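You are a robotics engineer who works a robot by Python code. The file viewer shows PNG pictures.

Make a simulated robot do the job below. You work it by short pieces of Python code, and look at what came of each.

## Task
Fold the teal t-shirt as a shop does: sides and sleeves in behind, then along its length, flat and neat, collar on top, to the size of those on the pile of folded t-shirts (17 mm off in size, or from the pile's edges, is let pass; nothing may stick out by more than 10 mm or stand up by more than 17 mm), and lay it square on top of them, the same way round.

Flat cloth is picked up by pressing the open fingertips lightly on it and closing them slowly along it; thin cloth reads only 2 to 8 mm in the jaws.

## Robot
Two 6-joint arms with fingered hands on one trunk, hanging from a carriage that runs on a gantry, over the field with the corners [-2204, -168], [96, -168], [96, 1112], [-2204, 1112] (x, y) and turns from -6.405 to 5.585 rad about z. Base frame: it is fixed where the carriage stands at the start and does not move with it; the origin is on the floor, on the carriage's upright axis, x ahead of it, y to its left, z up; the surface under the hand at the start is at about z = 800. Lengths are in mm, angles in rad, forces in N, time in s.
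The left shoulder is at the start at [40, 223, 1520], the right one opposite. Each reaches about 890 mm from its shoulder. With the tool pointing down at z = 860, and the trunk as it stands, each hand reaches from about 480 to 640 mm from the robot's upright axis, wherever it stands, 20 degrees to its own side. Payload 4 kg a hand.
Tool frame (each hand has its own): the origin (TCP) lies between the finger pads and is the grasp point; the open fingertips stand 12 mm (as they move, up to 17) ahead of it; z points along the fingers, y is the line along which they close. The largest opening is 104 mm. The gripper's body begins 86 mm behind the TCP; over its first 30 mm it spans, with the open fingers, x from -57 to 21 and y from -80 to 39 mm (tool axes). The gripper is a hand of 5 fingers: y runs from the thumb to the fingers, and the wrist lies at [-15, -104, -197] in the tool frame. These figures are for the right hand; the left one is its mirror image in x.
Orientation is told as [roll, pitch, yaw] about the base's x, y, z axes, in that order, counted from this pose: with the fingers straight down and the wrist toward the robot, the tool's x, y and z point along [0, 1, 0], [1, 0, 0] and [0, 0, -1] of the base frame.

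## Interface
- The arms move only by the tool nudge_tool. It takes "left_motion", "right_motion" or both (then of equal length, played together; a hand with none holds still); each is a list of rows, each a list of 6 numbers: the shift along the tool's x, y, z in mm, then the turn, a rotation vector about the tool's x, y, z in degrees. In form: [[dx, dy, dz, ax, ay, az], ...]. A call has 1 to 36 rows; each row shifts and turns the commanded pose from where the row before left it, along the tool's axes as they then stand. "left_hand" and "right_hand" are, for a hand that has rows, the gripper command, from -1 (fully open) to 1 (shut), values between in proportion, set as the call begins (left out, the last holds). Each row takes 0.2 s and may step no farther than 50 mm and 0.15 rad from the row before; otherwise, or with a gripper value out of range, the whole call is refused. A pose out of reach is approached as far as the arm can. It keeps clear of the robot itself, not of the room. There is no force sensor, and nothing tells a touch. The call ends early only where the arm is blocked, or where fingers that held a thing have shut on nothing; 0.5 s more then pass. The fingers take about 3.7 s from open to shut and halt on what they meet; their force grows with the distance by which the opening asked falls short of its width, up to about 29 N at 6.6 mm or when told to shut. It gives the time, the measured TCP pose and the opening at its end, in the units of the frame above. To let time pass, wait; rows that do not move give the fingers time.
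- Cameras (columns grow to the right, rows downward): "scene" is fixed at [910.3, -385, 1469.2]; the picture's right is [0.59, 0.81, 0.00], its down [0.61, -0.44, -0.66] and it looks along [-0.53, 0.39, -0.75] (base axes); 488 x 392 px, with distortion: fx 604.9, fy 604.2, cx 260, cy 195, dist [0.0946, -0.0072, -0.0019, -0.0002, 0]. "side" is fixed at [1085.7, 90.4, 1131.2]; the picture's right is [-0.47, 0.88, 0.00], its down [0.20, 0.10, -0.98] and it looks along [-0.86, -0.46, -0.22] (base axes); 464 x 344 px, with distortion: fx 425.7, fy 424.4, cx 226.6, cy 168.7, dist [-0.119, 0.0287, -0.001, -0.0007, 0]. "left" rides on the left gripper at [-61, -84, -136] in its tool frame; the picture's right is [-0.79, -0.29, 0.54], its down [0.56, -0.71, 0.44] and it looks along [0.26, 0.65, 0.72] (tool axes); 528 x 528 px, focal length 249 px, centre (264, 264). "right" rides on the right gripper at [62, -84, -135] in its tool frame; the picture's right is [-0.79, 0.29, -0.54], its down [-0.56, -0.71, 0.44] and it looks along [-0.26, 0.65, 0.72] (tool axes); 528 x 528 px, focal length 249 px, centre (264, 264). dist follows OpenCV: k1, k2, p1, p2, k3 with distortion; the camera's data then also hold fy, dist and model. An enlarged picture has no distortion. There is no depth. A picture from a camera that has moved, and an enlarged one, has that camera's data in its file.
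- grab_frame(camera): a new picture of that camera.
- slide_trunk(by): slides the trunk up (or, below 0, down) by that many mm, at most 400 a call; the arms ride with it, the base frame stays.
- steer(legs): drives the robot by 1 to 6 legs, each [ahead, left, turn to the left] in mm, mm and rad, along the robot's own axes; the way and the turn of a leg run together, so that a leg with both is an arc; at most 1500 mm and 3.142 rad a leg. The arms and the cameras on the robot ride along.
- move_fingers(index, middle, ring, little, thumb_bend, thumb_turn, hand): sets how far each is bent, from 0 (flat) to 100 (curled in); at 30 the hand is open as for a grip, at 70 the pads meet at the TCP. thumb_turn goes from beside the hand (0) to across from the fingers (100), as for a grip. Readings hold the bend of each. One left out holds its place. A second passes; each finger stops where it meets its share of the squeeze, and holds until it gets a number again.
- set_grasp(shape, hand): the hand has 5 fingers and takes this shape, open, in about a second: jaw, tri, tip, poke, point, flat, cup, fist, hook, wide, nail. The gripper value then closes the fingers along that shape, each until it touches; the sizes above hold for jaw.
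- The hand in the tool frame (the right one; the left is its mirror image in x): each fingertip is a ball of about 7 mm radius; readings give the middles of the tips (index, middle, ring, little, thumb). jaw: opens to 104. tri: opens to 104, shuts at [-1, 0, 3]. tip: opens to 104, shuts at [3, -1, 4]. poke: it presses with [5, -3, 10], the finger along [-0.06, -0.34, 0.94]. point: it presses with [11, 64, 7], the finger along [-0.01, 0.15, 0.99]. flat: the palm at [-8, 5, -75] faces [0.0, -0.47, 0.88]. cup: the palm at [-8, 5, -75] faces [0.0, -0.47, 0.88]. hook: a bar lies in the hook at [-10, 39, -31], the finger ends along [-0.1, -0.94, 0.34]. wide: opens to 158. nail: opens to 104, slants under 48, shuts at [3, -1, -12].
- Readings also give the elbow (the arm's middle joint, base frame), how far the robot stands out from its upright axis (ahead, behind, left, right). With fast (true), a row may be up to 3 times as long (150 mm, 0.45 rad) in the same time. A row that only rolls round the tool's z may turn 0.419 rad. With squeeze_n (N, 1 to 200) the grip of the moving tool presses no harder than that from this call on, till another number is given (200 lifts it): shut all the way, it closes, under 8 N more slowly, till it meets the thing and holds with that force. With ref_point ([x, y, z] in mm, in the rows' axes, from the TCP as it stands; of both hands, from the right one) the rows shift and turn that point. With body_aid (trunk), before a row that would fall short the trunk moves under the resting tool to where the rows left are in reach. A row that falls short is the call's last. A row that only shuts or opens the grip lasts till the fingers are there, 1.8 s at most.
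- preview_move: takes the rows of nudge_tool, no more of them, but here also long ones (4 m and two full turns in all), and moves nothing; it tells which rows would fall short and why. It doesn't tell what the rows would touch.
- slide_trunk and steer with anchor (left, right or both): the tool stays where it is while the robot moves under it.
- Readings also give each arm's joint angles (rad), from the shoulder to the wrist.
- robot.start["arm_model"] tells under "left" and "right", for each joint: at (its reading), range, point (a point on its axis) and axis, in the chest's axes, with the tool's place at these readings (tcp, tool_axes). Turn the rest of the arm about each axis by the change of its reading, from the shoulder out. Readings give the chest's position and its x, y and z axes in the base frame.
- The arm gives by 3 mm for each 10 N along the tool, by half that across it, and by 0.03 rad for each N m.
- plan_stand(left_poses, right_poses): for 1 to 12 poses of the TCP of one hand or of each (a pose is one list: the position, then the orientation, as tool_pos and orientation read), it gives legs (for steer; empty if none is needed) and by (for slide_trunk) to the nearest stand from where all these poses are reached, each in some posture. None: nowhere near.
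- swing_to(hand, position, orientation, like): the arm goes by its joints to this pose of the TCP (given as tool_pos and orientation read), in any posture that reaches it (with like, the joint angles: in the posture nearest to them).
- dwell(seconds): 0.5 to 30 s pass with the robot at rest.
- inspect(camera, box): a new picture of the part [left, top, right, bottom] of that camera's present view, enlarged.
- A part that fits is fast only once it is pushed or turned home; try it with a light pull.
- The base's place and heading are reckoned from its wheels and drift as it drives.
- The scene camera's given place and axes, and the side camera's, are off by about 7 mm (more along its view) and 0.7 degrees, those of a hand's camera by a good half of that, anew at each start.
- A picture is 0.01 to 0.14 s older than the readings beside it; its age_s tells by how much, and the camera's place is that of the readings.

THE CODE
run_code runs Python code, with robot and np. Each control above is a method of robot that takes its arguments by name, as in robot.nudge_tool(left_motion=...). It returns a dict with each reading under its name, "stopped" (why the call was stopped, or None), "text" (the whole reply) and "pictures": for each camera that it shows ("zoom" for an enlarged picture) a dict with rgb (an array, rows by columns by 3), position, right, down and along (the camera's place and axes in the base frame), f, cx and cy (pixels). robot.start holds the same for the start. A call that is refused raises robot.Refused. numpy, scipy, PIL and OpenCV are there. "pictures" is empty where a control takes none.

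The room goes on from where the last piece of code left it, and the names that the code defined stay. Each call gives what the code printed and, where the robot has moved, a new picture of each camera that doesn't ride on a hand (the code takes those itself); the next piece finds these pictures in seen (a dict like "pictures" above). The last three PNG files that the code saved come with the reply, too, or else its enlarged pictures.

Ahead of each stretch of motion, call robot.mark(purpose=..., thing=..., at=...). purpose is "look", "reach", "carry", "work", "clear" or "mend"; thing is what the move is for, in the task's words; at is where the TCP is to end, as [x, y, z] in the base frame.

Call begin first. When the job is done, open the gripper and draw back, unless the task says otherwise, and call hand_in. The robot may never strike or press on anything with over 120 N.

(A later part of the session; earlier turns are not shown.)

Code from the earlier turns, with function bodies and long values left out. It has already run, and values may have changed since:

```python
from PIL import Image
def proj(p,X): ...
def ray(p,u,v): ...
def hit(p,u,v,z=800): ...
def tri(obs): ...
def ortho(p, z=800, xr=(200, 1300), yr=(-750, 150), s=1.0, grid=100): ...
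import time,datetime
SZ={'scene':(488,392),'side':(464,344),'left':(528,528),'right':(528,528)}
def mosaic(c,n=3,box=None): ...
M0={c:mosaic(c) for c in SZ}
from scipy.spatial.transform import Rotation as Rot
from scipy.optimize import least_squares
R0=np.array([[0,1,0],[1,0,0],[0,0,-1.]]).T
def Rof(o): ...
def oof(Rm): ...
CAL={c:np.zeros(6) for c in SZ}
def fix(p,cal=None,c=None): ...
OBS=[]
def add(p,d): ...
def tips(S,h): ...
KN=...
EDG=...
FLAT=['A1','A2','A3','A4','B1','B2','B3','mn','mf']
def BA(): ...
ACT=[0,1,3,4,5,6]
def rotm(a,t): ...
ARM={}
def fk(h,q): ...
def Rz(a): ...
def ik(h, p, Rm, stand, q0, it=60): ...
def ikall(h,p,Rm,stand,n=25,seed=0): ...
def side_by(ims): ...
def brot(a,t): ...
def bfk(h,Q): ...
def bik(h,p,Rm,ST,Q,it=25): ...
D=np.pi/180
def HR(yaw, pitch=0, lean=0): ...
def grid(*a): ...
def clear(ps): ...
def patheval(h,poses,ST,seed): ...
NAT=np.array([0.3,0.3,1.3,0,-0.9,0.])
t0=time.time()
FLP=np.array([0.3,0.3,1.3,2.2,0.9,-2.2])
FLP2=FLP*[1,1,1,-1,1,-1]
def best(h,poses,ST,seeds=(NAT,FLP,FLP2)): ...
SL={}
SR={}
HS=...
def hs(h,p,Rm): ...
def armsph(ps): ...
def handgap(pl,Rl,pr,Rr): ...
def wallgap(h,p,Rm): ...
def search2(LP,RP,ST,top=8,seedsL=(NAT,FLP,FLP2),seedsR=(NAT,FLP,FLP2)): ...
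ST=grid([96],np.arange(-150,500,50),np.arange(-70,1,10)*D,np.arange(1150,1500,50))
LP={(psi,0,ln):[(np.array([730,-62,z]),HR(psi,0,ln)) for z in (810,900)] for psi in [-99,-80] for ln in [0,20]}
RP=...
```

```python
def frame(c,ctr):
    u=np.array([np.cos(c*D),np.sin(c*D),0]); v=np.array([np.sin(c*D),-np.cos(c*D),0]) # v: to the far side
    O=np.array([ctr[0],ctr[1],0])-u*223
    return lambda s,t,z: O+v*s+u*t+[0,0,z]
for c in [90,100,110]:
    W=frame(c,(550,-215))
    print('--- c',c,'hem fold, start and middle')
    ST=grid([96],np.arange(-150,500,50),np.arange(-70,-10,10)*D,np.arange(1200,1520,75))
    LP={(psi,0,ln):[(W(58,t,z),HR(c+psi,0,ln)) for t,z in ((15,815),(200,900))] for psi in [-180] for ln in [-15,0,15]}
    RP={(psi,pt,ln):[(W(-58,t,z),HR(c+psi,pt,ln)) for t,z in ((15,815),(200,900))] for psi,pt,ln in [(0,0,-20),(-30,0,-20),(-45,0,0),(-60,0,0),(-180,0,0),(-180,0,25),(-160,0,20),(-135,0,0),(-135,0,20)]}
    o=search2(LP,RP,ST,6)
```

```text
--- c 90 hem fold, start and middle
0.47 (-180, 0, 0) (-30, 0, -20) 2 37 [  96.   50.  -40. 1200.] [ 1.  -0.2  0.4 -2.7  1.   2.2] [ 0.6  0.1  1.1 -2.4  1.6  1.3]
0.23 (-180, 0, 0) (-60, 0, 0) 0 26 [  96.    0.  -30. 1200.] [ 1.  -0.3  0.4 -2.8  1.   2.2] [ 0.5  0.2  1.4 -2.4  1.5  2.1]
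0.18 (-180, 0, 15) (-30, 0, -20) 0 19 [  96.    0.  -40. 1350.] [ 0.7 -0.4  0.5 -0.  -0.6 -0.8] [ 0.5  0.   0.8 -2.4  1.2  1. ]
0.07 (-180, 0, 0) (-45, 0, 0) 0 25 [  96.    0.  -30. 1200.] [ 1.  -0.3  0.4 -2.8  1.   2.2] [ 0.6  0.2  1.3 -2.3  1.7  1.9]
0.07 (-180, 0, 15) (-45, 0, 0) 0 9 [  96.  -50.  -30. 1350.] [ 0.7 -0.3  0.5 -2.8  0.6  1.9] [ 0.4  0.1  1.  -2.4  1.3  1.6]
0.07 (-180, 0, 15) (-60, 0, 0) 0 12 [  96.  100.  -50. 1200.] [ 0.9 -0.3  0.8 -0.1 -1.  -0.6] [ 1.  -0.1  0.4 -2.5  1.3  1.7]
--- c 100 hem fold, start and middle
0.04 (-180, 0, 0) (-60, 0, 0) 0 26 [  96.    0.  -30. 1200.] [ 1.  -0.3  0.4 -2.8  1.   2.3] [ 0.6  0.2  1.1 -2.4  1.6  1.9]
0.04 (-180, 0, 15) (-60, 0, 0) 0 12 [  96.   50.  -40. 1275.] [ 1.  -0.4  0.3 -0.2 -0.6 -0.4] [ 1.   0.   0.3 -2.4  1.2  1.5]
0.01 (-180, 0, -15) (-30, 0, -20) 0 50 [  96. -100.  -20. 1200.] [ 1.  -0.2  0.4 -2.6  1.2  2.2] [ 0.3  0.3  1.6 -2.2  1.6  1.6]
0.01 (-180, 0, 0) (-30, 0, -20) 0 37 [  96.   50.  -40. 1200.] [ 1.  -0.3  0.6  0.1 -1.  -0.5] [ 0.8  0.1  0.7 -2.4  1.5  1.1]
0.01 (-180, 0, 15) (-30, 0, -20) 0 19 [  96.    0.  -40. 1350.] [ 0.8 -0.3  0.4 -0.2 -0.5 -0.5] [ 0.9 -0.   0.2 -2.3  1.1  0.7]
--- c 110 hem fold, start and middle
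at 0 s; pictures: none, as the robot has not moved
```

```python
def frame(c,ctr):
    # shirt face down, collar toward c; s>0 to the right of c (for c=180: toward +y)
    u=np.array([np.cos(c*D),np.sin(c*D),0]); v=np.array([np.sin(c*D),-np.cos(c*D),0])
    O=np.array([ctr[0],ctr[1],0])-u*223
    return lambda s,t,z: O+v*s+u*t+[0,0,z]
for c in [170,180,190,200]:
    W=frame(c,(560,-255)); a=c-180
    print('=== c',c)
    ST=grid([-100,0,96],[-168,-100,0,100],np.arange(-70,10,10)*D,np.arange(1150,1620,75))
    for pt in [-15,0]:
        poses=[(W(0,230,z),HR(a,pt,27)) for z in (815,1030)]
        sc,Q,k=best('left',poses,ST); i=sc.argmax(); print('packet',pt,(sc>0.3).sum(),sc[i].round(2),ST[i]/[1,1,D,1],Q[i,0].round(1),Q[i,-1].round(1))
    print('hem fold pick')
    ST=grid([0,96],[-168,-100,0],np.arange(-30,11,7.5)*D,np.arange(1050,1400,60))
    LP={(psi,0,ln):[(W(58,t,z),HR(a+psi,0,ln)) for t,z in ((15,815),(80,900))] for psi in [0,-20] for ln in [0,-15,-25]}
    RP={(psi,0,ln):[(W(-58,t,z),HR(a+psi,0,ln)) for t,z in ((15,815),(80,900))] for psi in [0,20] for ln in [0,15,25]}
    o=search2(LP,RP,ST,3)
    print('side fold 2')
    ST=grid([96],np.arange(-100,500,50),np.arange(-70,-10,10)*D,np.arange(1150,1450,75))
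    LP={(psi,0,ln):[(W(s,20,z),HR(a+psi,0,ln)) for s,z in ((155,810),(88,880),(25,820))] for psi in [-90,-75] for ln in [0,20]}
    RP={(psi,0,ln):[(W(s,325,z),HR(a+psi,0,ln)) for s,z in ((225,810),(88,930),(-45,820))] for psi in [90,70,55] for ln in [0,-20,-30]}
    o=search2(LP,RP,ST,4)
```

```text
=== c 170
packet -15 60 1.73 [  96. -168.  -70. 1600.] [ 0.1  0.1  0.6 -0.6 -0.9  1.3] [-0.3  0.1  1.8 -0.4 -1.6  0.9]
packet 0 108 2.1 [   0. -168.  -60. 1525.] [ 0.1  0.1  0.8 -0.9 -0.9  1.3] [-0.1  0.1  1.7 -0.7 -1.5  0.7]
hem fold pick
0.65 (-20, 0, -25) (0, 0, 25) 8 77 [  96. -100.  -15. 1290.] [ 0.8 -0.2  0.6  0.4 -0.9 -0.2] [ 0.8 -0.2  0.7  0.3 -0.8  0. ]
0.64 (-20, 0, -25) (20, 0, 15) 11 69 [  96.  -168.    -7.5 1290. ] [ 0.9 -0.2  0.5  0.5 -0.9 -0.4] [ 0.7 -0.2  0.9  0.3 -1.  -0.2]
0.64 (-20, 0, -25) (20, 0, 25) 11 71 [  96.  -168.    -7.5 1290. ] [ 0.9 -0.2  0.5  0.5 -0.9 -0.4] [ 0.8 -0.1  0.8  0.5 -1.  -0.3]
side fold 2
=== c 180
packet -15 37 1.47 [  96. -168.  -70. 1600.] [ 0.1  0.1  0.5 -0.6 -0.9  1.4] [-0.3  0.1  1.7 -0.4 -1.7  1. ]
packet 0 83 1.89 [   0. -168.  -60. 1525.] [ 0.2  0.1  0.6 -0.9 -1.   1.4] [-0.   0.1  1.7 -0.7 -1.6  0.9]
hem fold pick
0.8 (-20, 0, -25) (0, 0, 25) 7 77 [   0.  -168.    -7.5 1050. ] [ 1.2 -0.1  0.7  0.4 -1.2  0. ] [ 1.3 -0.2  0.5  0.3 -1.1  0.1]
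0.62 (-20, 0, -15) (0, 0, 25) 1 74 [   0.  -168.    -7.5 1050. ] [ 1.2 -0.2  0.7  0.2 -1.2  0. ] [ 1.3 -0.2  0.5  0.3 -1.1  0.1]
0.6 (-20, 0, -25) (20, 0, 15) 6 69 [  96.  -168.    -7.5 1290. ] [ 0.7 -0.2  0.9  0.4 -1.  -0.1] [ 0.9 -0.2  0.6  0.4 -0.9 -0.4]
side fold 2
=== c 190
packet -15 17 1.07 [  96. -168.  -50. 1525.] [ 0.2 -0.1  0.7 -0.7 -1.2  1.2] [ 0.1 -0.2  1.6 -0.8 -1.8  0.7]
packet 0 54 1.52 [-100. -168.  -40. 1375.] [ 0.6 -0.1  0.6 -0.9 -1.2  1.1] [ 0.6 -0.1  1.3 -0.9 -1.7  0.6]
hem fold pick
0.5 (-20, 0, -25) (0, 0, 25) 2 77 [  96.  -168.    -7.5 1290. ] [ 0.5 -0.2  1.1  0.2 -1.   0.1] [ 0.9 -0.2  0.5  0.4 -0.8 -0.2]
0.47 (0, 0, 0) (0, 0, 25) 1 9 [  96.  -168.    -7.5 1290. ] [ 0.5 -0.2  1.2  2.7  1.1 -2.7] [ 0.9 -0.2  0.5  0.4 -0.8 -0.2]
0.35 (-20, 0, -25) (20, 0, 15) 1 69 [  96.  -168.    -7.5 1230. ] [ 0.5 -0.2  1.3  0.2 -1.2  0.1] [ 1.  -0.1  0.3 -2.5  1.   2.3]
side fold 2
0.62 (-90, 0, 20) (70, 0, -30) 4 136 [  96.  100.  -30. 1300.] [ 0.4 -0.1  1.3  0.2 -1.1 -1. ] [-0.2 -0.3  1.8 -2.6  1.5  0.9]
0.57 (-90, 0, 20) (55, 0, -20) 2 123 [  96.  200.  -40. 1225.] [ 0.5 -0.1  1.4  0.1 -1.2 -0.8] [ 0.1 -0.3  1.8 -2.7  1.7  1.3]
0.57 (-75, 0, 20) (55, 0, -20) 1 102 [  96.  200.  -40. 1225.] [ 0.5 -0.2  1.3 -0.2 -1.1 -0.5] [ 0.1 -0.3  1.8 -2.7  1.7  1.3]
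0.56 (-90, 0, 20) (70, 0, -20) 2 128 [  96.  100.  -30. 1300.] [ 0.4 -0.1  1.3  0.2 -1.1 -1. ] [-0.1 -0.3  1.8 -2.7  1.6  1.1]
=== c 200
packet -15 4 0.61 [  96. -168.  -50. 1525.] [ 0.3 -0.1  0.6 -0.6 -1.3  1.4] [ 0.1 -0.2  1.6 -0.7 -1.9  0.9]
packet 0 19 0.77 [   0. -168.  -40. 1450.] [ 0.5 -0.2  0.4 -1.  -1.2  1.5] [ 0.4 -0.2  1.3 -1.  -1.7  0.8]
hem fold pick
0.16 (0, 0, 0) (0, 0, 25) 0 9 [  96.  -168.    -7.5 1230. ] [ 0.5 -0.2  1.4  2.7  1.4 -2.7] [ 1.  -0.1  0.3 -2.4  0.9  2.5]
0.12 (-20, 0, -25) (0, 0, 15) 0 73 [  96.  -168.    -7.5 1230. ] [ 0.4 -0.2  1.5  0.1 -1.2  0.3] [ 0.9 -0.1  0.6 -2.7  1.   2.7]
0.12 (-20, 0, -25) (0, 0, 25) 0 77 [  96.  -168.    -7.5 1230. ] [ 0.4 -0.2  1.5  0.1 -1.2  0.3] [ 1.  -0.1  0.3 -2.4  0.9  2.5]
side fold 2
1.14 (-90, 0, 0) (70, 0, -30) 11 180 [  96.  100.  -30. 1300.] [ 0.4 -0.1  1.4  0.4 -1.3 -0.7] [-0.2 -0.1  1.8 -2.5  1.6  0.9]
1.14 (-90, 0, 0) (55, 0, -30) 12 177 [  96.  100.  -30. 1300.] [ 0.4 -0.1  1.4  0.4 -1.3 -0.7] [-0.3 -0.2  1.9 -2.5  1.4  1. ]
1.1 (-90, 0, 0) (55, 0, -20) 7 171 [  96.  100.  -30. 1300.] [ 0.4 -0.1  1.4  0.4 -1.3 -0.7] [-0.2 -0.2  1.8 -2.6  1.6  1.2]
1.06 (-90, 0, 20) (55, 0, -30) 14 129 [  96.  150.  -40. 1300.] [ 0.3 -0.1  1.5 -0.  -1.  -0.6] [-0.1 -0.2  1.7 -2.5  1.5  0.9]
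at 0 s; pictures: none, as the robot has not moved
```

```python
def frameH(c,O):
    u=np.array([np.cos(c*D),np.sin(c*D),0]); v=np.array([np.sin(c*D),-np.cos(c*D),0]); O=np.array([O[0],O[1],0])
    return lambda s,t,z: O+v*s+u*t+[0,0,z]
t0=time.time()
for c in [82,90,98]:
    W=frameH(c,(550-223*np.cos(c*D),-400))
    print('--- c',c)
    ST=grid([-50,96],np.arange(-168,200,45),np.arange(-55,-5,7.5)*D,np.arange(1150,1450,70))
    LP={(psi,pt,ln):[(W(60,t,z),HR(c+psi,pt,ln)) for t,z in ((20,815),(70,880))] for psi,pt,ln in [(-180,-10,0),(-180,-10,-15),(-195,-10,0),(-165,-10,0),(-180,-10,15)]}
    RP={(psi,pt,ln):[(W(-60,t,z),HR(c+psi,pt,ln)) for t,z in ((20,815),(70,880))] for psi,pt,ln in [(0,10,-25),(-15,10,-25),(-30,10,-25),(-30,10,-10),(-45,10,-10),(-45,10,-25)]}
    o=search2(LP,RP,ST,4,seedsL=(FLP2,),seedsR=(FLP2,))
    o=search2(LP,RP,ST,3,seedsL=(NAT,),seedsR=(FLP2,))
print(time.time()-t0)
```

```text
--- c 82
1.09 (-180, -10, -15) (-30, 10, -25) 19 63 [  96.  -33.  -40. 1290.] [ 0.9 -0.1  0.5 -2.6  1.3  2.1] [ 0.2 -0.1  1.4 -2.3  1.3  1.3]
1.05 (-180, -10, -15) (-30, 10, -10) 29 52 [  96.  -33.  -40. 1290.] [ 0.9 -0.1  0.5 -2.6  1.3  2.1] [ 0.3 -0.   1.3 -2.4  1.5  1.5]
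1.04 (-180, -10, -15) (-45, 10, -10) 21 53 [  96.  -33.  -40. 1290.] [ 0.9 -0.1  0.5 -2.6  1.3  2.1] [ 0.2 -0.1  1.4 -2.4  1.3  1.7]
1.03 (-180, -10, -15) (-15, 10, -25) 27 66 [  96.  -33.  -40. 1290.] [ 0.9 -0.1  0.5 -2.6  1.3  2.1] [ 0.3 -0.   1.3 -2.3  1.4  1.1]
1.03 (-180, -10, 0) (-15, 10, -25) 35 51 [  96.  102.  -55. 1220.] [ 0.9 -0.2  0.8  0.2 -1.3 -0.6] [ 0.8 -0.1  0.6 -2.3  1.5  0.9]
1.03 (-180, -10, -15) (-15, 10, -25) 23 66 [  96.    12.   -47.5 1290. ] [ 0.9 -0.2  0.6  0.4 -1.3 -0.7] [ 0.4 -0.1  1.  -2.3  1.5  1. ]
1.03 (-195, -10, 0) (-15, 10, -25) 25 52 [  96.  102.  -55. 1220.] [ 1.  -0.2  0.6  0.3 -1.3 -0.9] [ 0.8 -0.1  0.6 -2.3  1.5  0.9]
--- c 90
1.14 (-180, -10, -15) (-30, 10, -25) 30 63 [  96.  -33.  -40. 1290.] [ 0.9 -0.   0.5 -2.6  1.2  2.2] [ 0.3 -0.1  1.2 -2.3  1.3  1.2]
1.11 (-180, -10, -15) (-45, 10, -10) 29 53 [  96.  -33.  -40. 1290.] [ 0.9 -0.   0.5 -2.6  1.2  2.2] [ 0.3 -0.1  1.2 -2.4  1.3  1.5]
1.0 (-180, -10, -15) (-45, 10, -25) 17 64 [  96.   -78.   -32.5 1290. ] [ 0.8 -0.1  0.5 -2.7  1.3  2.2] [ 0.1 -0.   1.6 -2.4  1.1  1.5]
0.82 (-195, -10, 0) (-30, 10, -25) 32 48 [  96.  -78.  -40. 1360.] [ 0.7  0.   0.7 -2.7  1.2  1.9] [ 0.2 -0.1  1.1 -2.3  1.2  1. ]
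1.08 (-180, -10, 0) (-30, 10, -25) 37 49 [  96.    12.   -47.5 1360. ] [ 0.8 -0.2  0.6  0.2 -1.  -0.7] [ 0.5 -0.1  0.6 -2.2  1.2  0.8]
1.03 (-180, -10, -15) (-30, 10, -25) 29 63 [  96.  -33.  -40. 1290.] [ 0.8 -0.2  0.7  0.4 -1.3 -0.7] [ 0.3 -0.1  1.2 -2.3  1.3  1.2]
1.03 (-180, -10, -15) (-45, 10, -10) 24 53 [  96.  -33.  -40. 1290.] [ 0.8 -0.2  0.7  0.4 -1.3 -0.7] [ 0.3 -0.1  1.2 -2.4  1.3  1.5]
--- c 98
1.14 (-180, -10, -15) (-45, 10, -25) 25 64 [  96.   -78.   -32.5 1290. ] [ 0.9 -0.   0.5 -2.6  1.2  2.3] [ 0.2 -0.   1.4 -2.3  1.2  1.4]
0.82 (-195, -10, 0) (-45, 10, -25) 25 43 [  96.    12.   -47.5 1290. ] [ 0.8  0.1  0.6 -2.7  1.2  2.1] [ 0.5 -0.1  0.9 -2.3  1.2  1.1]
0.6 (-180, -10, -15) (-45, 10, -10) 32 53 [  96.   -33.   -32.5 1220. ] [ 1.  -0.1  0.4 -2.7  1.3  2.4] [ 0.4  0.1  1.3 -2.3  1.5  1.6]
0.59 (-180, -10, 0) (-45, 10, -10) 14 37 [  96.  -168.   -32.5 1430. ] [ 0.6  0.   0.6 -2.7  0.9  2. ] [ 0.3 -0.2  0.8 -2.3  1.   1.2]
1.08 (-195, -10, 0) (-45, 10, -25) 30 43 [  96.    57.   -47.5 1220. ] [ 0.9 -0.2  0.7  0.2 -1.3 -0.7] [ 0.6 -0.1  1.  -2.3  1.3  1.2]
1.04 (-180, -10, -15) (-45, 10, -25) 25 64 [  96.  -33.  -40. 1290.] [ 0.8 -0.2  0.7  0.4 -1.3 -0.6] [ 0.3 -0.1  1.2 -2.3  1.2  1.2]
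1.03 (-180, -10, 0) (-45, 10, -25) 32 49 [  96.    57.   -47.5 1290. ] [ 0.9 -0.2  0.5  0.1 -1.  -0.5] [ 0.6 -0.1  0.7 -2.3  1.2  1. ]
4.983860731124878
at 0 s; pictures: none, as the robot has not moved
```

```python
c=88
W=frameH(c,(550-223*np.cos(c*D),-408))
for name,sg in [('far',1),('near',-1)]:
    print(name)
    ST=grid([-200,-100,0,96],[-168,-120,-70],np.arange(-30,5,7.5)*D,np.arange(1100,1520,70))
    def arc(s0,t,psi,ln):
        return [(W(sg*(88+(s0-88)*np.cos(a)),t,812+0.8*(s0-88)*np.sin(a)),HR(c-90+psi,sg*pt,ln)) for a,pt in ((0,0),(np.pi/2,10),(np.pi,35))]
    LP={(psi,ln):arc(222,325,psi,ln) for psi in [0,-10] for ln in [0,-12]}
    RP={(psi,ln):arc(148,25,psi,ln) for psi in [0,12] for ln in [0,12,-15]}
    o=search2(LP,RP,ST,5,seedsL=(NAT,),seedsR=(NAT,))
    o=search2(LP,RP,ST,3,seedsL=(NAT,),seedsR=(FLP2,))
```

```text
far
0.54 (0, -12) (12, 12) 3 217 [  96. -168.  -15. 1380.] [ 0.5 -0.   0.9  0.  -0.7  0.3] [ 0.7 -0.2  0.7  0.3 -0.8 -0.4]
0.54 (-10, -12) (12, 12) 9 230 [  96. -168.  -15. 1380.] [ 0.5  0.   0.9  0.2 -0.8  0. ] [ 0.7 -0.2  0.7  0.3 -0.8 -0.4]
0.53 (0, -12) (0, 0) 1 169 [  96.  -168.    -7.5 1380. ] [ 0.6 -0.1  0.7 -0.  -0.6  0.2] [ 0.4 -0.2  0.9 -0.2 -0.8  0. ]
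0.53 (0, -12) (0, 12) 3 194 [  96. -168.  -15. 1380.] [ 0.5 -0.   0.9  0.  -0.7  0.3] [ 0.6 -0.3  0.8  0.1 -0.7 -0.1]
0.53 (0, -12) (12, 0) 2 191 [  96.  -168.    -7.5 1380. ] [ 0.6 -0.1  0.7 -0.  -0.6  0.2] [ 0.5 -0.2  1.   0.  -0.8 -0.3]
0.54 (0, 0) (0, 12) 2 163 [  96. -120.  -30. 1310.] [ 0.3  0.1  1.4 -0.2 -1.1  0.5] [ 0.9 -0.2  0.3 -2.7  0.7  2.6]
0.54 (0, 0) (12, 12) 2 186 [  96.  -168.   -22.5 1310. ] [ 0.4  0.1  1.3 -0.2 -1.1  0.4] [ 0.7 -0.1  0.6 -2.7  0.9  2.5]
0.54 (0, -12) (0, 12) 3 194 [  96. -168.  -15. 1380.] [ 0.5 -0.   0.9  0.  -0.7  0.3] [ 0.6 -0.   0.6 -2.7  0.6  2.7]
near
0.6 (-10, -12) (12, 12) 1 195 [  96. -168.  -15. 1450.] [-0.7 -0.3  1.9  0.2 -0.5 -0.2] [-0.3 -0.2  1.7  0.4 -0.9 -0.6]
0.55 (-10, -12) (0, 12) 1 195 [  96. -168.  -15. 1450.] [-0.7 -0.3  1.9  0.2 -0.5 -0.2] [-0.3 -0.2  1.7  0.2 -0.8 -0.4]
0.28 (0, -12) (0, 12) 0 194 [  96. -168.  -15. 1450.] [-0.7 -0.3  1.8 -0.1 -0.4  0. ] [-0.3 -0.2  1.7  0.2 -0.8 -0.4]
0.28 (0, -12) (12, 12) 0 198 [  96. -168.  -15. 1450.] [-0.7 -0.3  1.8 -0.1 -0.4  0. ] [-0.3 -0.2  1.7  0.4 -0.9 -0.6]
0.24 (-10, -12) (0, 0) 0 169 [  96.  -168.    -7.5 1450. ] [-0.7 -0.3  1.9  0.2 -0.6 -0.4] [-0.4 -0.3  1.7 -0.1 -0.6 -0.2]
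at 0 s; pictures: none, as the robot has not moved
```

```python
# present shirt, face up
HC=np.array([591.0,-29.0,0]); U0=np.array([np.cos(-98.7*D),np.sin(-98.7*D),0]); V0=np.array([np.cos(-8.7*D),np.sin(-8.7*D),0])
W0=lambda s,t,z: HC+V0*s+U0*t+[0,0,z]
print(W0(165,0,0),W0(-165,0,0))
ST=grid([90],np.arange(200,420,25),np.arange(-55,-25,5)*D,np.arange(1200,1400,40))
LP={(psi,0,ln):[(W0(140,t,z),HR(psi,pt,ln)) for t,z,pt in ((27,812,0),(20,910,0),(45,820,-25))] for psi in [-95,-85] for ln in [0,10]}
RP={(psi,0,ln):[(W0(-140,t,z),HR(psi,pt,ln)) for t,z,pt in ((27,812,0),(20,910,0),(45,820,15))] for psi in [81,70,60] for ln in [-15,-25]}
o=search2(LP,RP,ST,24,seedsL=(NAT,),seedsR=(FLP2,))
```

```text
[754.101 -53.958   0.   ] [427.899  -4.042   0.   ]
0.23 (-95, 0, 10) (81, 0, -25) 0 142 [  90.  200.  -40. 1280.] [ 0.7 -0.   1.   0.4 -1.2 -1.1] [ 0.1 -0.3  1.5 -2.6  1.6  1. ]
0.16 (-85, 0, 10) (81, 0, -25) 0 128 [  90.  200.  -40. 1280.] [ 0.6 -0.   1.1  0.3 -1.1 -0.9] [ 0.1 -0.3  1.5 -2.6  1.6  1. ]
0.07 (-95, 0, 10) (70, 0, -25) 0 137 [  90.  250.  -45. 1200.] [ 0.7  0.   1.2  0.4 -1.4 -0.9] [ 0.2 -0.3  1.7 -2.7  1.8  1.2]
0.07 (-85, 0, 10) (70, 0, -25) 0 123 [  90.  250.  -45. 1200.] [ 0.7 -0.   1.2  0.3 -1.3 -0.7] [ 0.2 -0.3  1.7 -2.7  1.8  1.2]
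0.05 (-95, 0, 10) (70, 0, -15) 0 132 [  90.  200.  -40. 1280.] [ 0.7 -0.   1.   0.4 -1.2 -1.1] [ 0.2 -0.3  1.5 -2.7  1.7  1.2]
0.05 (-85, 0, 10) (70, 0, -15) 0 117 [  90.  200.  -40. 1280.] [ 0.6 -0.   1.1  0.3 -1.1 -0.9] [ 0.2 -0.3  1.5 -2.7  1.7  1.2]
0.02 (-95, 0, 10) (81, 0, -15) 0 136 [  90.  225.  -45. 1280.] [ 0.6  0.   1.1  0.5 -1.2 -1. ] [ 0.3 -0.3  1.3 -2.8  1.8  1. ]
0.02 (-85, 0, 10) (81, 0, -15) 0 122 [  90.  225.  -45. 1280.] [ 0.6  0.   1.1  0.3 -1.1 -0.8] [ 0.3 -0.3  1.3 -2.8  1.8  1. ]
0.0 (-95, 0, 10) (60, 0, -15) 0 130 [  90.  250.  -45. 1240.] [ 0.7  0.   1.1  0.4 -1.3 -1. ] [ 0.2 -0.3  1.5 -2.8  1.7  1.3]
at 0 s; pictures: none, as the robot has not moved
```

```python
def show(h,poses,st,seed):
    q=seed
    for p,Rm in poses:
        s=bik(h,p,Rm,[st],q,60); q=s['q']
        print(' ',h[0],np.round(p),'q',q[0].round(2),'err %.1f marg %.2f sv %.0f cl %.0f'%(s['err'][0],s['marg'][0],s['sv'][0],clear(s['ps'])[0]))
    return q[0]
for st in [(90,260,-40*D,1320),(90,300,-45*D,1320),(90,230,-35*D,1320)]:
    print(st)
    show('left',[(W0(140,t,z),HR(-90,pt,8)) for t,z,pt in ((27,812,0),(20,910,0),(45,820,-20))],st,NAT)
    show('right',[(W0(-140,t,z),HR(70,pt,-22)) for t,z,pt in ((27,812,5),(20,910,5),(45,820,20))],st,FLP2)
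```

```text
(90, 260, -0.6981317007977318, 1320)
  l [725. -77. 812.] q [ 1.02 -0.09  0.22  0.48 -0.75 -1.13] err 1.4 marg 0.19 sv 4 cl 96
  l [726. -70. 910.] q [ 2.97 -0.14  0.03  1.93 -2.01 -3.  ] err 1275.8 marg 0.00 sv 30 cl 706
  l [723. -95. 820.] q [ 2.97 -0.4   0.03  2.34 -2.01 -3.  ] err 1328.0 marg 0.00 sv 27 cl 602
  r [449. -35. 812.] q [ 0.21 -0.11  1.3  -2.44  1.46  1.06] err 0.1 marg 0.29 sv 103 cl 83
  r [450. -28. 910.] q [ 0.24 -0.16  1.58 -2.48  1.69  1.27] err 0.0 marg 0.25 sv 110 cl 122
  r [446. -52. 820.] q [ 0.28 -0.02  1.09 -2.09  1.47  0.99] err 0.0 marg 0.38 sv 91 cl 65
(90, 300, -0.7853981633974483, 1320)
  l [725. -77. 812.] q [ 0.97 -0.05  0.32  0.43 -0.77 -1.02] err 12.7 marg 0.29 sv 7 cl 99
  l [726. -70. 910.] q [ 0.83 -0.05  0.9   0.33 -1.18 -0.85] err 0.1 marg 0.35 sv 70 cl 194
  l [723. -95. 820.] q [ 1.15 -0.14  0.03  0.03 -0.88 -0.72] err 65.7 marg 0.00 sv 15 cl 140
  r [449. -35. 812.] q [ 0.33 -0.12  1.13 -2.44  1.47  0.98] err 0.0 marg 0.28 sv 95 cl 83
  r [450. -28. 910.] q [ 0.35 -0.16  1.42 -2.47  1.7   1.19] err 0.0 marg 0.24 sv 110 cl 132
  r [446. -52. 820.] q [ 0.43 -0.04  0.87 -2.12  1.49  0.89] err 0.0 marg 0.36 sv 76 cl 65
(90, 230, -0.6108652381980153, 1320)
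  l [725. -77. 812.] q [ 1.03 -0.13  0.2   0.48 -0.76 -1.18] err 2.2 marg 0.16 sv 7 cl 97
  l [726. -70. 910.] q [ 2.97 -0.4   0.03  1.95 -2.01 -3.  ] err 1233.0 marg 0.00 sv 30 cl 573
  l [723. -95. 820.] q [ 2.97 -0.4   0.03  1.66 -1.99 -3.  ] err 1276.7 marg 0.00 sv 30 cl 572
  r [449. -35. 812.] q [ 0.12 -0.09  1.43 -2.42  1.43  1.13] err 0.0 marg 0.31 sv 105 cl 81
  r [450. -28. 910.] q [ 0.16 -0.13  1.7  -2.46  1.66  1.34] err 0.0 marg 0.27 sv 107 cl 116
  r [446. -52. 820.] q [ 0.17  0.01  1.24 -2.05  1.42  1.06] err 0.0 marg 0.42 sv 97 cl 65
at 0 s; pictures: none, as the robot has not moved
```

```python
def show(h,poses,st,seed):
    q=np.array(seed,float).reshape(1,6)
    for p,Rm in poses:
        q=q.copy(); q[0,2]=max(q[0,2],0.5)
        s=bik(h,p,Rm,[st],q,60); q=s['q']
        print(' ',h[0],np.round(p),'q',q[0].round(2),'err %.1f marg %.2f sv %.0f cl %.0f'%(s['err'][0],s['marg'][0],s['sv'][0],clear(s['ps'])[0]))
    return q[0]
for st in [(90,230,-40*D,1260),(90,220,-38*D,1290),(90,260,-42*D,1230)]:
    print(st)
    show('left',[(W0(140,t,z),HR(-90,pt,10)) for t,z,pt in ((27,812,3),(20,910,0),(45,820,-12))],st,NAT)
    show('right',[(W0(-140,t,z),HR(70,pt,-22)) for t,z,pt in ((27,812,5),(20,910,10),(45,820,20))],st,FLP2)
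```

```text
(90, 230, -0.6981317007977318, 1260)
  l [725. -77. 812.] q [ 0.68 -0.06  1.04  0.39 -1.15 -0.96] err 0.1 marg 0.34 sv 85 cl 92
  l [726. -70. 910.] q [ 0.74 -0.07  1.26  0.31 -1.44 -0.85] err 0.0 marg 0.33 sv 103 cl 157
  l [723. -95. 820.] q [ 0.9  -0.15  0.69  0.11 -1.17 -0.87] err 0.1 marg 0.25 sv 50 cl 115
  r [449. -35. 812.] q [ 0.17 -0.19  1.54 -2.52  1.61  1.19] err 0.0 marg 0.21 sv 108 cl 46
  r [450. -28. 910.] q [ 0.25 -0.22  1.71 -2.44  1.8   1.39] err 0.0 marg 0.19 sv 106 cl 72
  r [446. -52. 820.] q [ 0.22 -0.07  1.36 -2.15  1.57  1.18] err 0.0 marg 0.33 sv 106 cl 33
(90, 220, -0.6632251157578453, 1290)
  l [725. -77. 812.] q [ 0.7  -0.08  0.92  0.41 -1.06 -1.03] err 0.0 marg 0.32 sv 73 cl 92
  l [726. -70. 910.] q [ 0.72 -0.1   1.19  0.31 -1.37 -0.9 ] err 0.0 marg 0.30 sv 98 cl 183
  l [723. -95. 820.] q [ 0.95 -0.17  0.49  0.13 -1.03 -0.91] err 0.0 marg 0.23 sv 30 cl 115
  r [449. -35. 812.] q [ 0.13 -0.17  1.5  -2.5   1.52  1.16] err 0.0 marg 0.23 sv 107 cl 63
  r [450. -28. 910.] q [ 0.19 -0.19  1.7  -2.43  1.73  1.36] err 0.0 marg 0.21 sv 107 cl 93
  r [446. -52. 820.] q [ 0.18 -0.05  1.32 -2.13  1.5   1.12] err 0.0 marg 0.35 sv 103 cl 51
(90, 260, -0.7330382858376184, 1230)
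  l [725. -77. 812.] q [ 0.73 -0.06  1.05  0.36 -1.18 -0.9 ] err 0.1 marg 0.34 sv 86 cl 92
  l [726. -70. 910.] q [ 0.81 -0.08  1.23  0.29 -1.46 -0.8 ] err 0.0 marg 0.33 sv 100 cl 144
  l [723. -95. 820.] q [ 0.96 -0.15  0.65  0.1  -1.2  -0.82] err 0.1 marg 0.25 sv 46 cl 115
  r [449. -35. 812.] q [ 0.26 -0.17  1.53 -2.49  1.68  1.22] err 0.0 marg 0.23 sv 110 cl 32
  r [450. -28. 910.] q [ 0.35 -0.19  1.67 -2.39  1.86  1.44] err 0.0 marg 0.15 sv 110 cl 54
  r [446. -52. 820.] q [ 0.31 -0.06  1.34 -2.13  1.63  1.22] err 0.0 marg 0.34 sv 107 cl 20
at 0 s; pictures: none, as the robot has not moved
```

```python
ST_=dict(S=robot.start)
def upd(r,quiet=False):
    ST_['S']=r
    if not quiet:
        print('t',r['time_s'],'stopped',r['stopped'],'base',r['robot x, y, heading'],'chest',r['chest position'],'hd %.2f'%(np.arctan2(r['chest axes'][0][1],r['chest axes'][0][0])/D))
        for h in ['left','right']:
            print(' ',h,r[h+'_tool_pos'],np.round(np.array(r[h+'_orientation'])/D,1),'w',r[h+'_grip_width'],'q',np.array(r[h+'_joint angles'])[ACT].round(2))
    return r
def cur(h): r=ST_['S']; return np.array(r[h+'_tool_pos'],float),Rof(r[h+'_orientation'])
def curq(h): return np.array(ST_['S'][h+'_joint angles'])[ACT]
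def stand():
    r=ST_['S']; c=r['chest position']; a=r['chest axes'][0]
    return np.array([c[0],c[1],np.arctan2(a[1],a[0]),c[2]])
def leg(x,y,hd):
    s=stand(); th=hd*D-s[2]; d=np.array([x-s[0],y-s[1],0])
    v=Rz(-(s[2]+th/2))@d/np.sinc(th/2/np.pi)
    return [float(v[0]),float(v[1]),float(th)]
robot.mark(purpose='reach',thing='hem of the teal t-shirt',at=[725,-77,812])
print(leg(90,220,-38))
r=upd(robot.steer(legs=[leg(90,220,-38)]))
print(r['text'])
```

```text
[13.72178906556536, 241.7211457175945, -0.6632251157578453]
t 2.3 stopped None base [91.8, 218.9, -0.658] chest [89.2, 218.2, 1519.7] hd -37.79
  left [574.1, -172.3, 993.0] [  0.    0.  -37.8] w 103.7 q [ 0.51 -0.3   0.97  2.75  0.87 -2.92]
  right [199.2, -319.3, 1026.6] [  0.1   0.  -37.8] w 103.7 q [-0.23  0.36  1.98  0.26 -1.08  0.16]
time_s: 2.3
left_tool_pos: [574.1, -172.3, 993.0]
left_orientation: [0.0, 0.0, -0.66]
left_grip_width: 103.7
left_shape: jaw
left_bend: [30.0, 30.0, 30.0, 30.0, 30.0, 98.0]
left_fingertips: [[-11.1, 58.3, 3.4], [9.9, 58.3, 3.6], [31.0, 59.0, -0.7], [55.0, 55.1, -18.5], [0.1, -59.6, 2.6]]
left_joint angles: [0.513, -0.295, 0.0, 0.97, 2.754, 0.871, -2.925]
left_elbow: [345.0, 176.0, 1248.0]
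right_tool_pos: [199.2, -319.3, 1026.6]
right_orientation: [0.002, 0.0, -0.66]
right_grip_width: 103.7
right_shape: jaw
right_bend: [30.0, 30.0, 30.0, 30.0, 30.0, 98.0]
right_fingertips: [[11.8, 58.2, 2.0], [-10.6, 59.2, 3.5], [-31.2, 59.1, -0.1], [-55.1, 55.4, -17.3], [0.2, -59.3, 2.6]]
right_joint angles: [-0.23, 0.361, 0.0, 1.977, 0.262, -1.082, 0.159]
right_elbow: [-125.0, -51.0, 1199.0]
trunk travel left (down, up): [-693.0, 107.0]
robot x, y, heading: [91.8, 218.9, -0.658]
stands out: [700.0, 90.0, 290.0, 420.0]
chest position: [89.2, 218.2, 1519.7]
chest axes: [[0.7903, -0.6127, 0.0], [0.6127, 0.7903, -0.0001], [0.0, 0.0001, 1.0]]
at 2 s; pictures: scene, side
```

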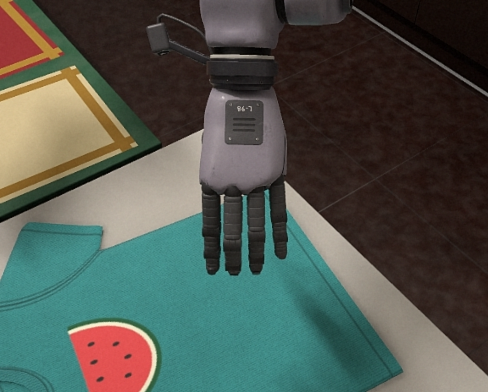

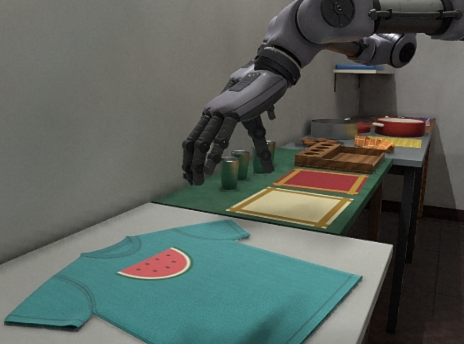

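```python
M1={c:mosaic(c) for c in ['left','right']}; S1=ST_['S']
Image.fromarray(M1['left']['rgb']).save('a.png');Image.fromarray(M1['right']['rgb']).save('b.png')
```

```text
at 2 s; pictures: a.png, b.png
```

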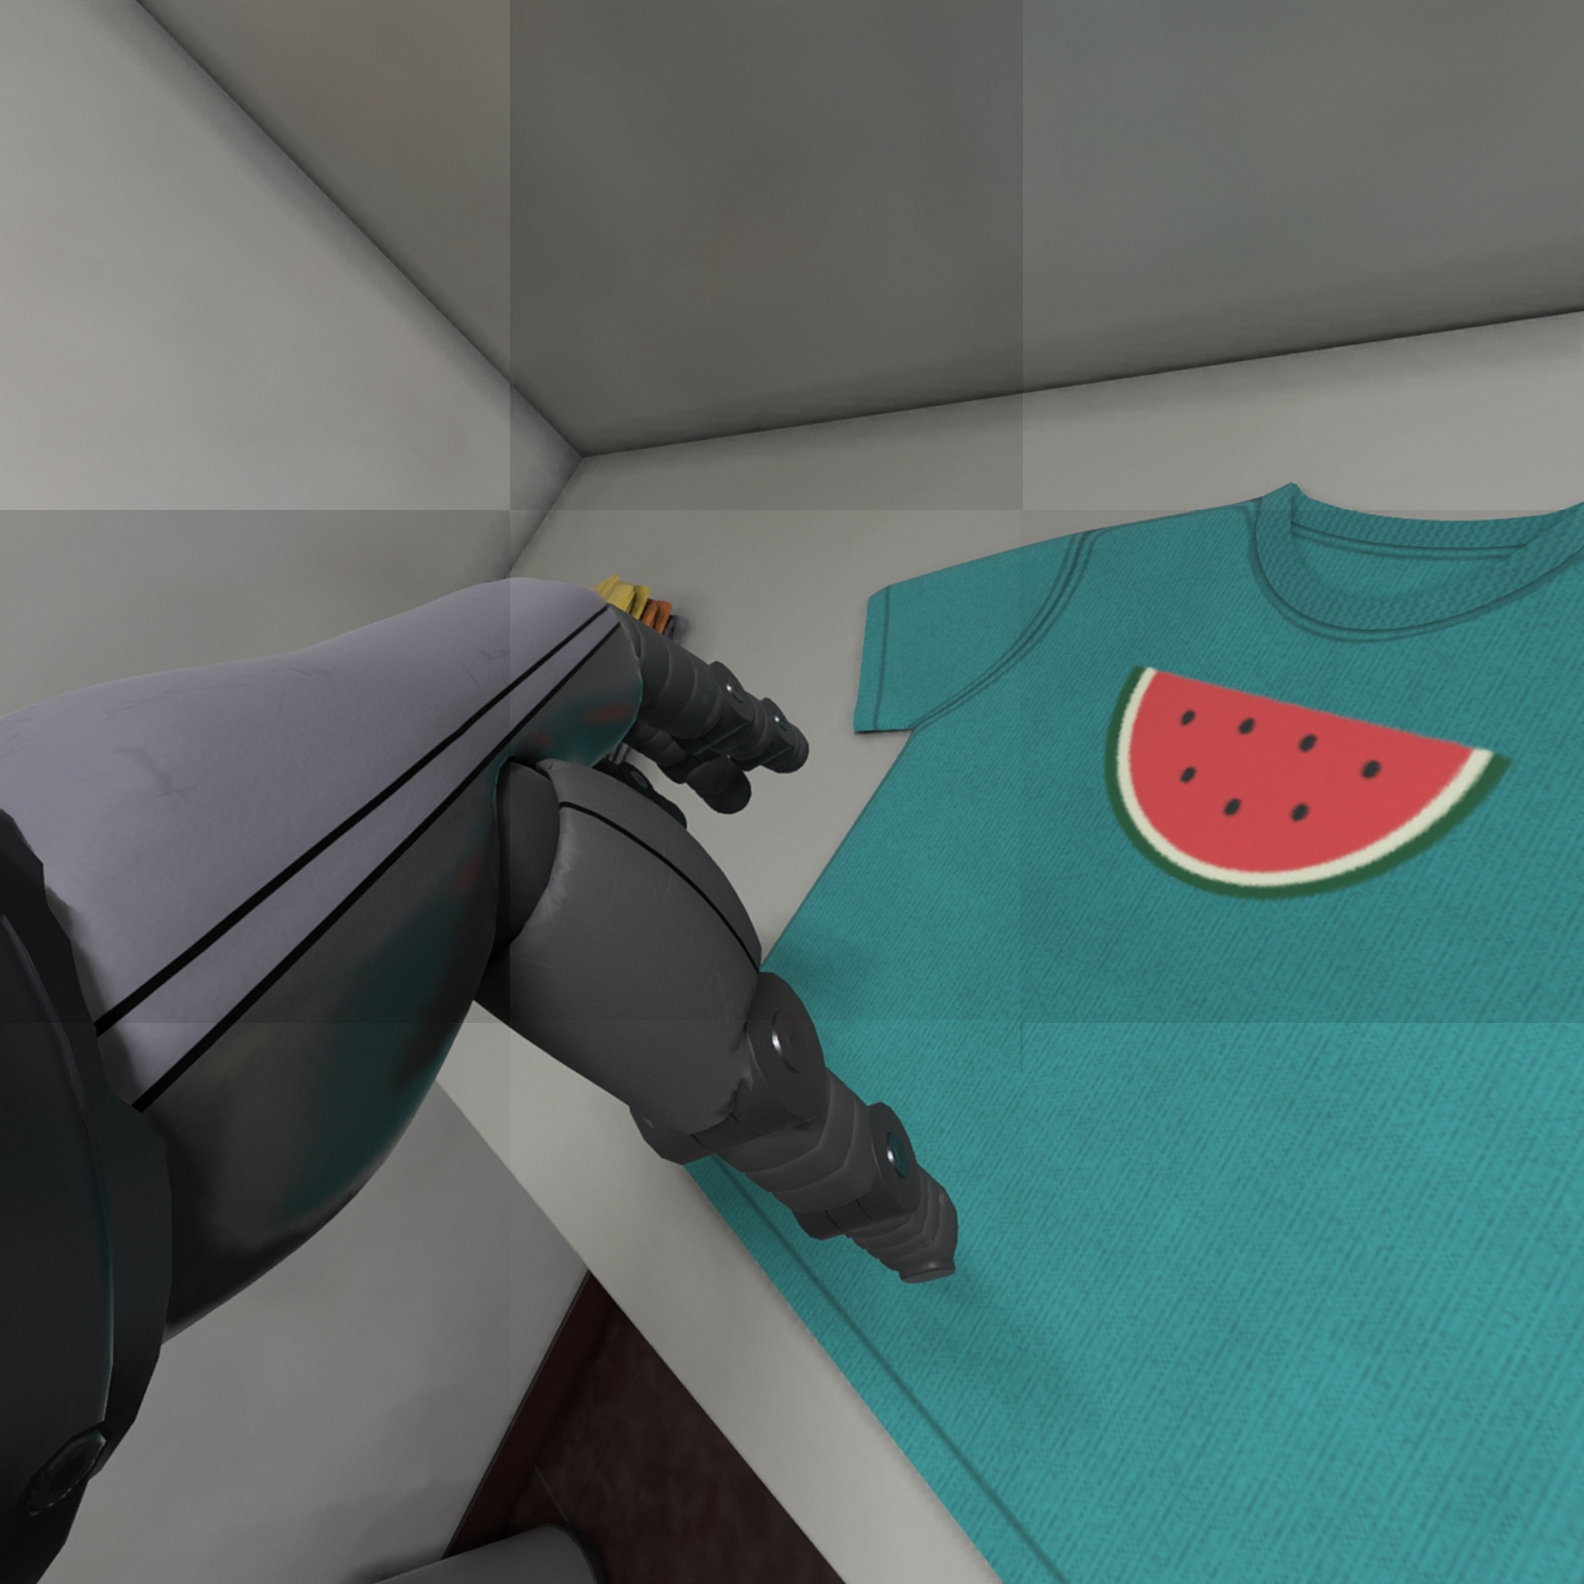

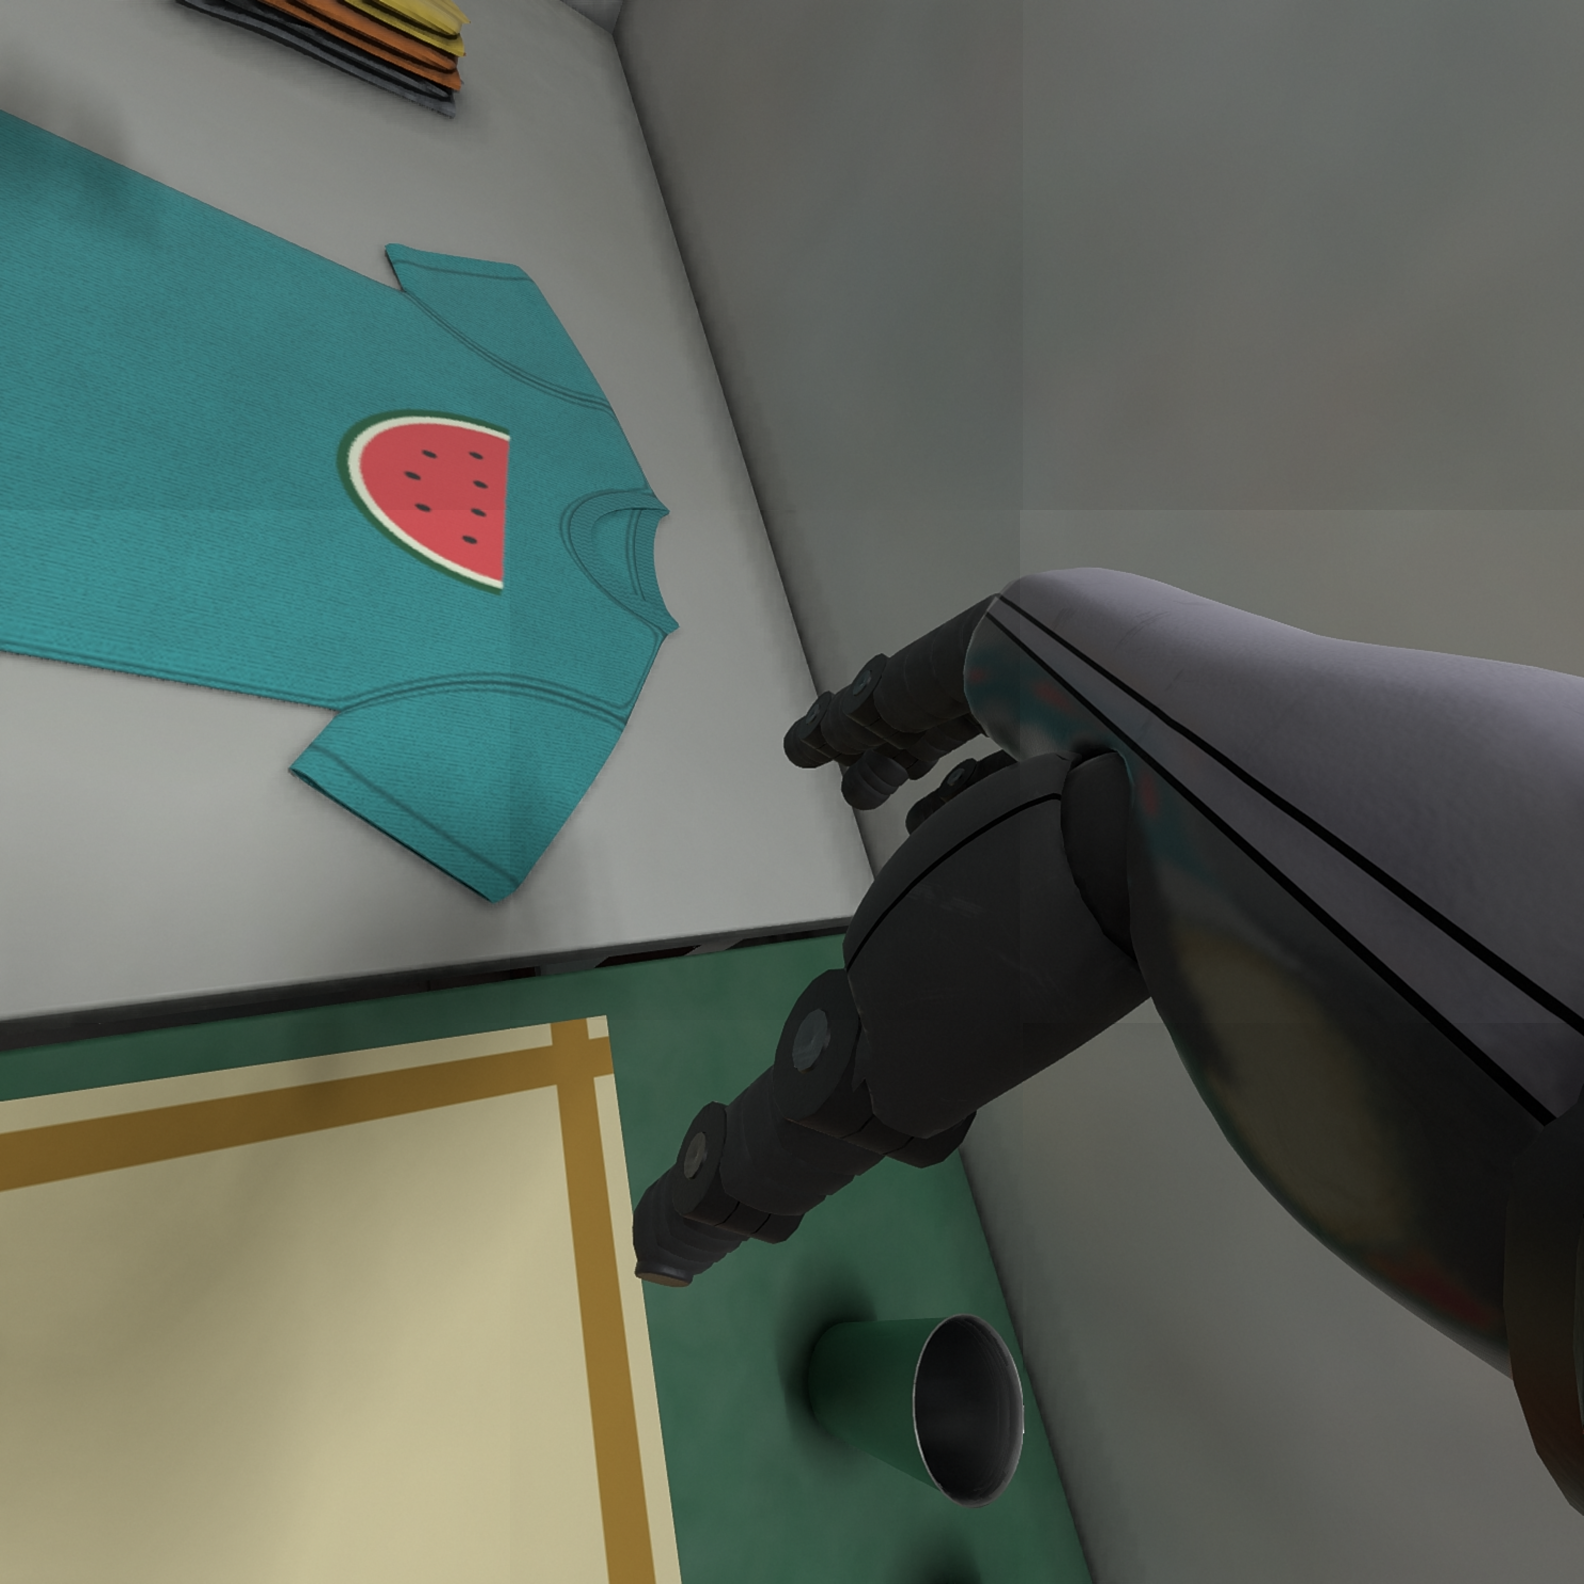

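```python
for p in M1.values(): p['sid']=1
add(M1['left'],dict(A1=(1371,769),A2=(1307,743),A3=(1246,726),A4=(1187,718),B1=(1299,812),B2=(1232,807),B3=(1187,775),mn=(1487,752),mf=(1151,669),apf=(913,731),slf=(854,731),cf=(1294,484),wfr=(583,457),pcn=(615,575)))
add(M1['right'],dict(A1=(469,540),A2=(478,513),A3=(480,485),A4=(476,456),B1=(423,508),B2=(412,475),B3=(429,454),mn=(503,586),mf=(510,437),apn=(335,711),apf=(403,290),slf=(387,245),sln=(290,768),cf=(669,512),cn=(679,627),wfr=(614,35),pcn=(470,21)))
add(M0['right'],dict(wfr=(1029,486)))
DR={0:np.zeros(3)}
def drift(q,d):
    # d=(dx,dy,dth) about the point (600,-250): told frame -> true frame
    Rm=Rz(d[2]); c=np.array([600,-250,0.]); q=dict(q)
    q['position']=Rm@(q['position']-c)+c+[d[0],d[1],0]
    for k in ('right','down','along'): q[k]=Rm@q[k]
    return q
def BA():
    names=sorted({o[1] for o in OBS}); names=[n for n in names if sum(o[1]==n for o in OBS)>1]
    sids=sorted({o[0].get('sid',0) for o in OBS}-{0}); ns=len(sids)
    X0=[tri([(fix(o[0]),o[2],o[3]) for o in OBS if o[1]==n])[0] for n in names]
    cams=list(SZ); b=28+3*ns
    def unpack(x): return {c:x[6*i:6*i+6] for i,c in enumerate(cams)},dict(zt=x[24],zs=x[25],yl=x[26],xn=x[27]),{n:x[b+3*i:b+3+3*i] for i,n in enumerate(names)},{s:x[28+3*i:31+3*i] for i,s in enumerate(sids)}
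    def res(x):
        cal,g,X,dr=unpack(x); r=[]; fx={}
        def F(p):
            if id(p) not in fx:
                q=fix(p,cal)
                fx[id(p)]=drift(q,dr[p['sid']]) if p.get('sid',0) else q
            return fx[id(p)]
        for c in cams:
            k=1 if c in('scene','side') else .55
            r+=list(cal[c][:3]/(np.array([4,4,6])*k))+list(cal[c][3:]/(0.008*k))
        for s in sids: r+=list(dr[s]/[8,8,0.01])
        for p,n,u,v in OBS:
            if n in X: r+=list((proj(F(p),X[n])-[u,v])/(1.2 if n[0] in 'AB' else 2.5))
        for p,Xk,u,v in KN:
            q=F(p); sg=1.5*q['f']/((Xk-q['position'])@q['along'])
            r+=list((proj(q,Xk)-[u,v])/sg)
        for p,u,v,ax,n in EDG: r.append((hit(F(p),u,v,g['zt'])[ax]-g[n])/1.5)
        for n in FLAT: r.append((X[n][2]-g['zs'])/0.7)
        for n in names:
            if n[0]=='t' or n=='wfr': r.append((X[n][2]-g['zt'])/1.)
        r.append((g['zs']-g['zt']-5)/3)
        return np.array(r)
    x0=np.r_[np.ravel([CAL[c] for c in cams]),801,806,22,262,np.zeros(3*ns),np.ravel(X0)]
    s=least_squares(res,x0,x_scale='jac',loss='soft_l1')
    cov=np.linalg.inv(s.jac.T@s.jac)
    print('rms',np.sqrt(np.mean(s.fun**2)),'sd g',np.sqrt(np.diag(cov))[24:28])
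    return unpack(s.x)
cal,G,XP,dr=BA(); CAL.update(cal); DR.update(dr)
print(cal);print(G,dr)
print({k:v.round(1).tolist() for k,v in XP.items()})
def seven(q): return [float(q[0]),float(q[1]),0.0]+[float(a) for a in q[2:]]
dz=stand()[3]-1285
PL,RL=W0(140,22,890+dz),HR(-90,3,10); PR,RR=W0(-140,22,890+dz),HR(70,5,-22)
ql=show('left',[(PL,RL)],stand(),NAT); qr=show('right',[(PR,RR)],stand(),FLP2)
robot.mark(purpose='reach',thing='hem corner of the teal t-shirt',at=PL.tolist())
r=upd(robot.swing_to(hand='left',position=PL.tolist(),orientation=oof(RL).tolist(),like=seven(ql)))
robot.mark(purpose='reach',thing='hem corner of the teal t-shirt',at=PR.tolist())
r=upd(robot.swing_to(hand='right',position=PR.tolist(),orientation=oof(RR).tolist(),like=seven(qr)))
```

```text
rms 0.4616509405594262 sd g [1.838 1.058 1.297 3.227]
{'scene': array([ 3.516, -4.095,  0.306,  0.007,  0.005, -0.004]), 'side': array([ 1.772,  0.948,  2.757, -0.004, -0.001, -0.004]), 'left': array([-4.247, -0.194, -1.296,  0.001,  0.001, -0.004]), 'right': array([ 1.545, -0.471,  1.957, -0.005,  0.003, -0.001])}
{'zt': np.float64(802.14255415382), 'zs': np.float64(805.309383207897), 'yl': np.float64(22.45436970657726), 'xn': np.float64(262.3147092027027)} {1: array([1.066, 1.369, 0.   ])}
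{'A1': [509.0, -331.8, 805.3], 'A2': [532.0, -339.0, 805.2], 'A3': [555.4, -342.6, 805.3], 'A4': [579.6, -342.6, 805.2], 'B1': [526.4, -308.1, 805.4], 'B2': [549.3, -304.1, 805.8], 'B3': [570.3, -314.9, 805.3], 'apf': [716.7, -311.1, 803.8], 'apn': [387.3, -261.0, 803.7], 'cf': [576.1, -479.3, 802.5], 'cn': [470.7, -463.8, 801.8], 'hcf': [753.8, -54.2, 804.9], 'hsf': [751.2, -68.4, 804.1], 'hsn': [429.7, -20.2, 807.4], 'mf': [604.0, -365.9, 805.2], 'mn': [478.3, -346.5, 805.1], 'pcf': [1108.4, -349.7, 851.6], 'pcn': [1011.1, -371.8, 852.9], 'ps1': [1066.9, -228.3, 858.2], 'ps2': [1046.8, -238.1, 856.5], 'ps4': [1024.0, -204.0, 855.7], 'slf': [752.5, -301.6, 807.0], 'sln': [355.2, -240.8, 807.3], 'tfl': [1324.1, 18.1, 802.3], 'tnl': [261.5, 22.5, 801.9], 'wfr': [1324.1, -571.8, 802.1]}
  l [ 726.  -72. 1125.] q [ 0.69 -0.08  1.19  0.37 -1.31 -0.92] err 0.1 marg 0.32 sv 98 cl 404
  r [ 449.  -30. 1125.] q [ 0.17 -0.22  1.72 -2.54  1.73  1.31] err 0.0 marg 0.18 sv 103 cl 324
t 6.0 stopped None base [91.9, 219.2, -0.658] chest [89.3, 218.6, 1519.7] hd -37.80
  left [726.2, -71.7, 1124.7] [ 10.3  -3.  -89.9] w 103.7 q [ 0.69 -0.08  1.19  0.36 -1.3  -0.92]
  right [199.0, -318.9, 1026.4] [  0.2   0.  -37.8] w 103.7 q [-0.23  0.36  1.98  0.26 -1.08  0.16]
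Traceback (most recent call last):
  File "code23", line 56, in <module>
    r=upd(robot.swing_to(hand='right',position=PR.tolist(),orientation=oof(RR).tolist(),like=seven(qr)))
          ~~~~~~~~~~~~~~^^^^^^^^^^^^^^^^^^^^^^^^^^^^^^^^^^^^^^^^^^^^^^^^^^^^^^^^^^^^^^^^^^^^^^^^^^^^^^^
Refused: it found no way there; nothing moved
at 6 s; pictures: scene, side
```

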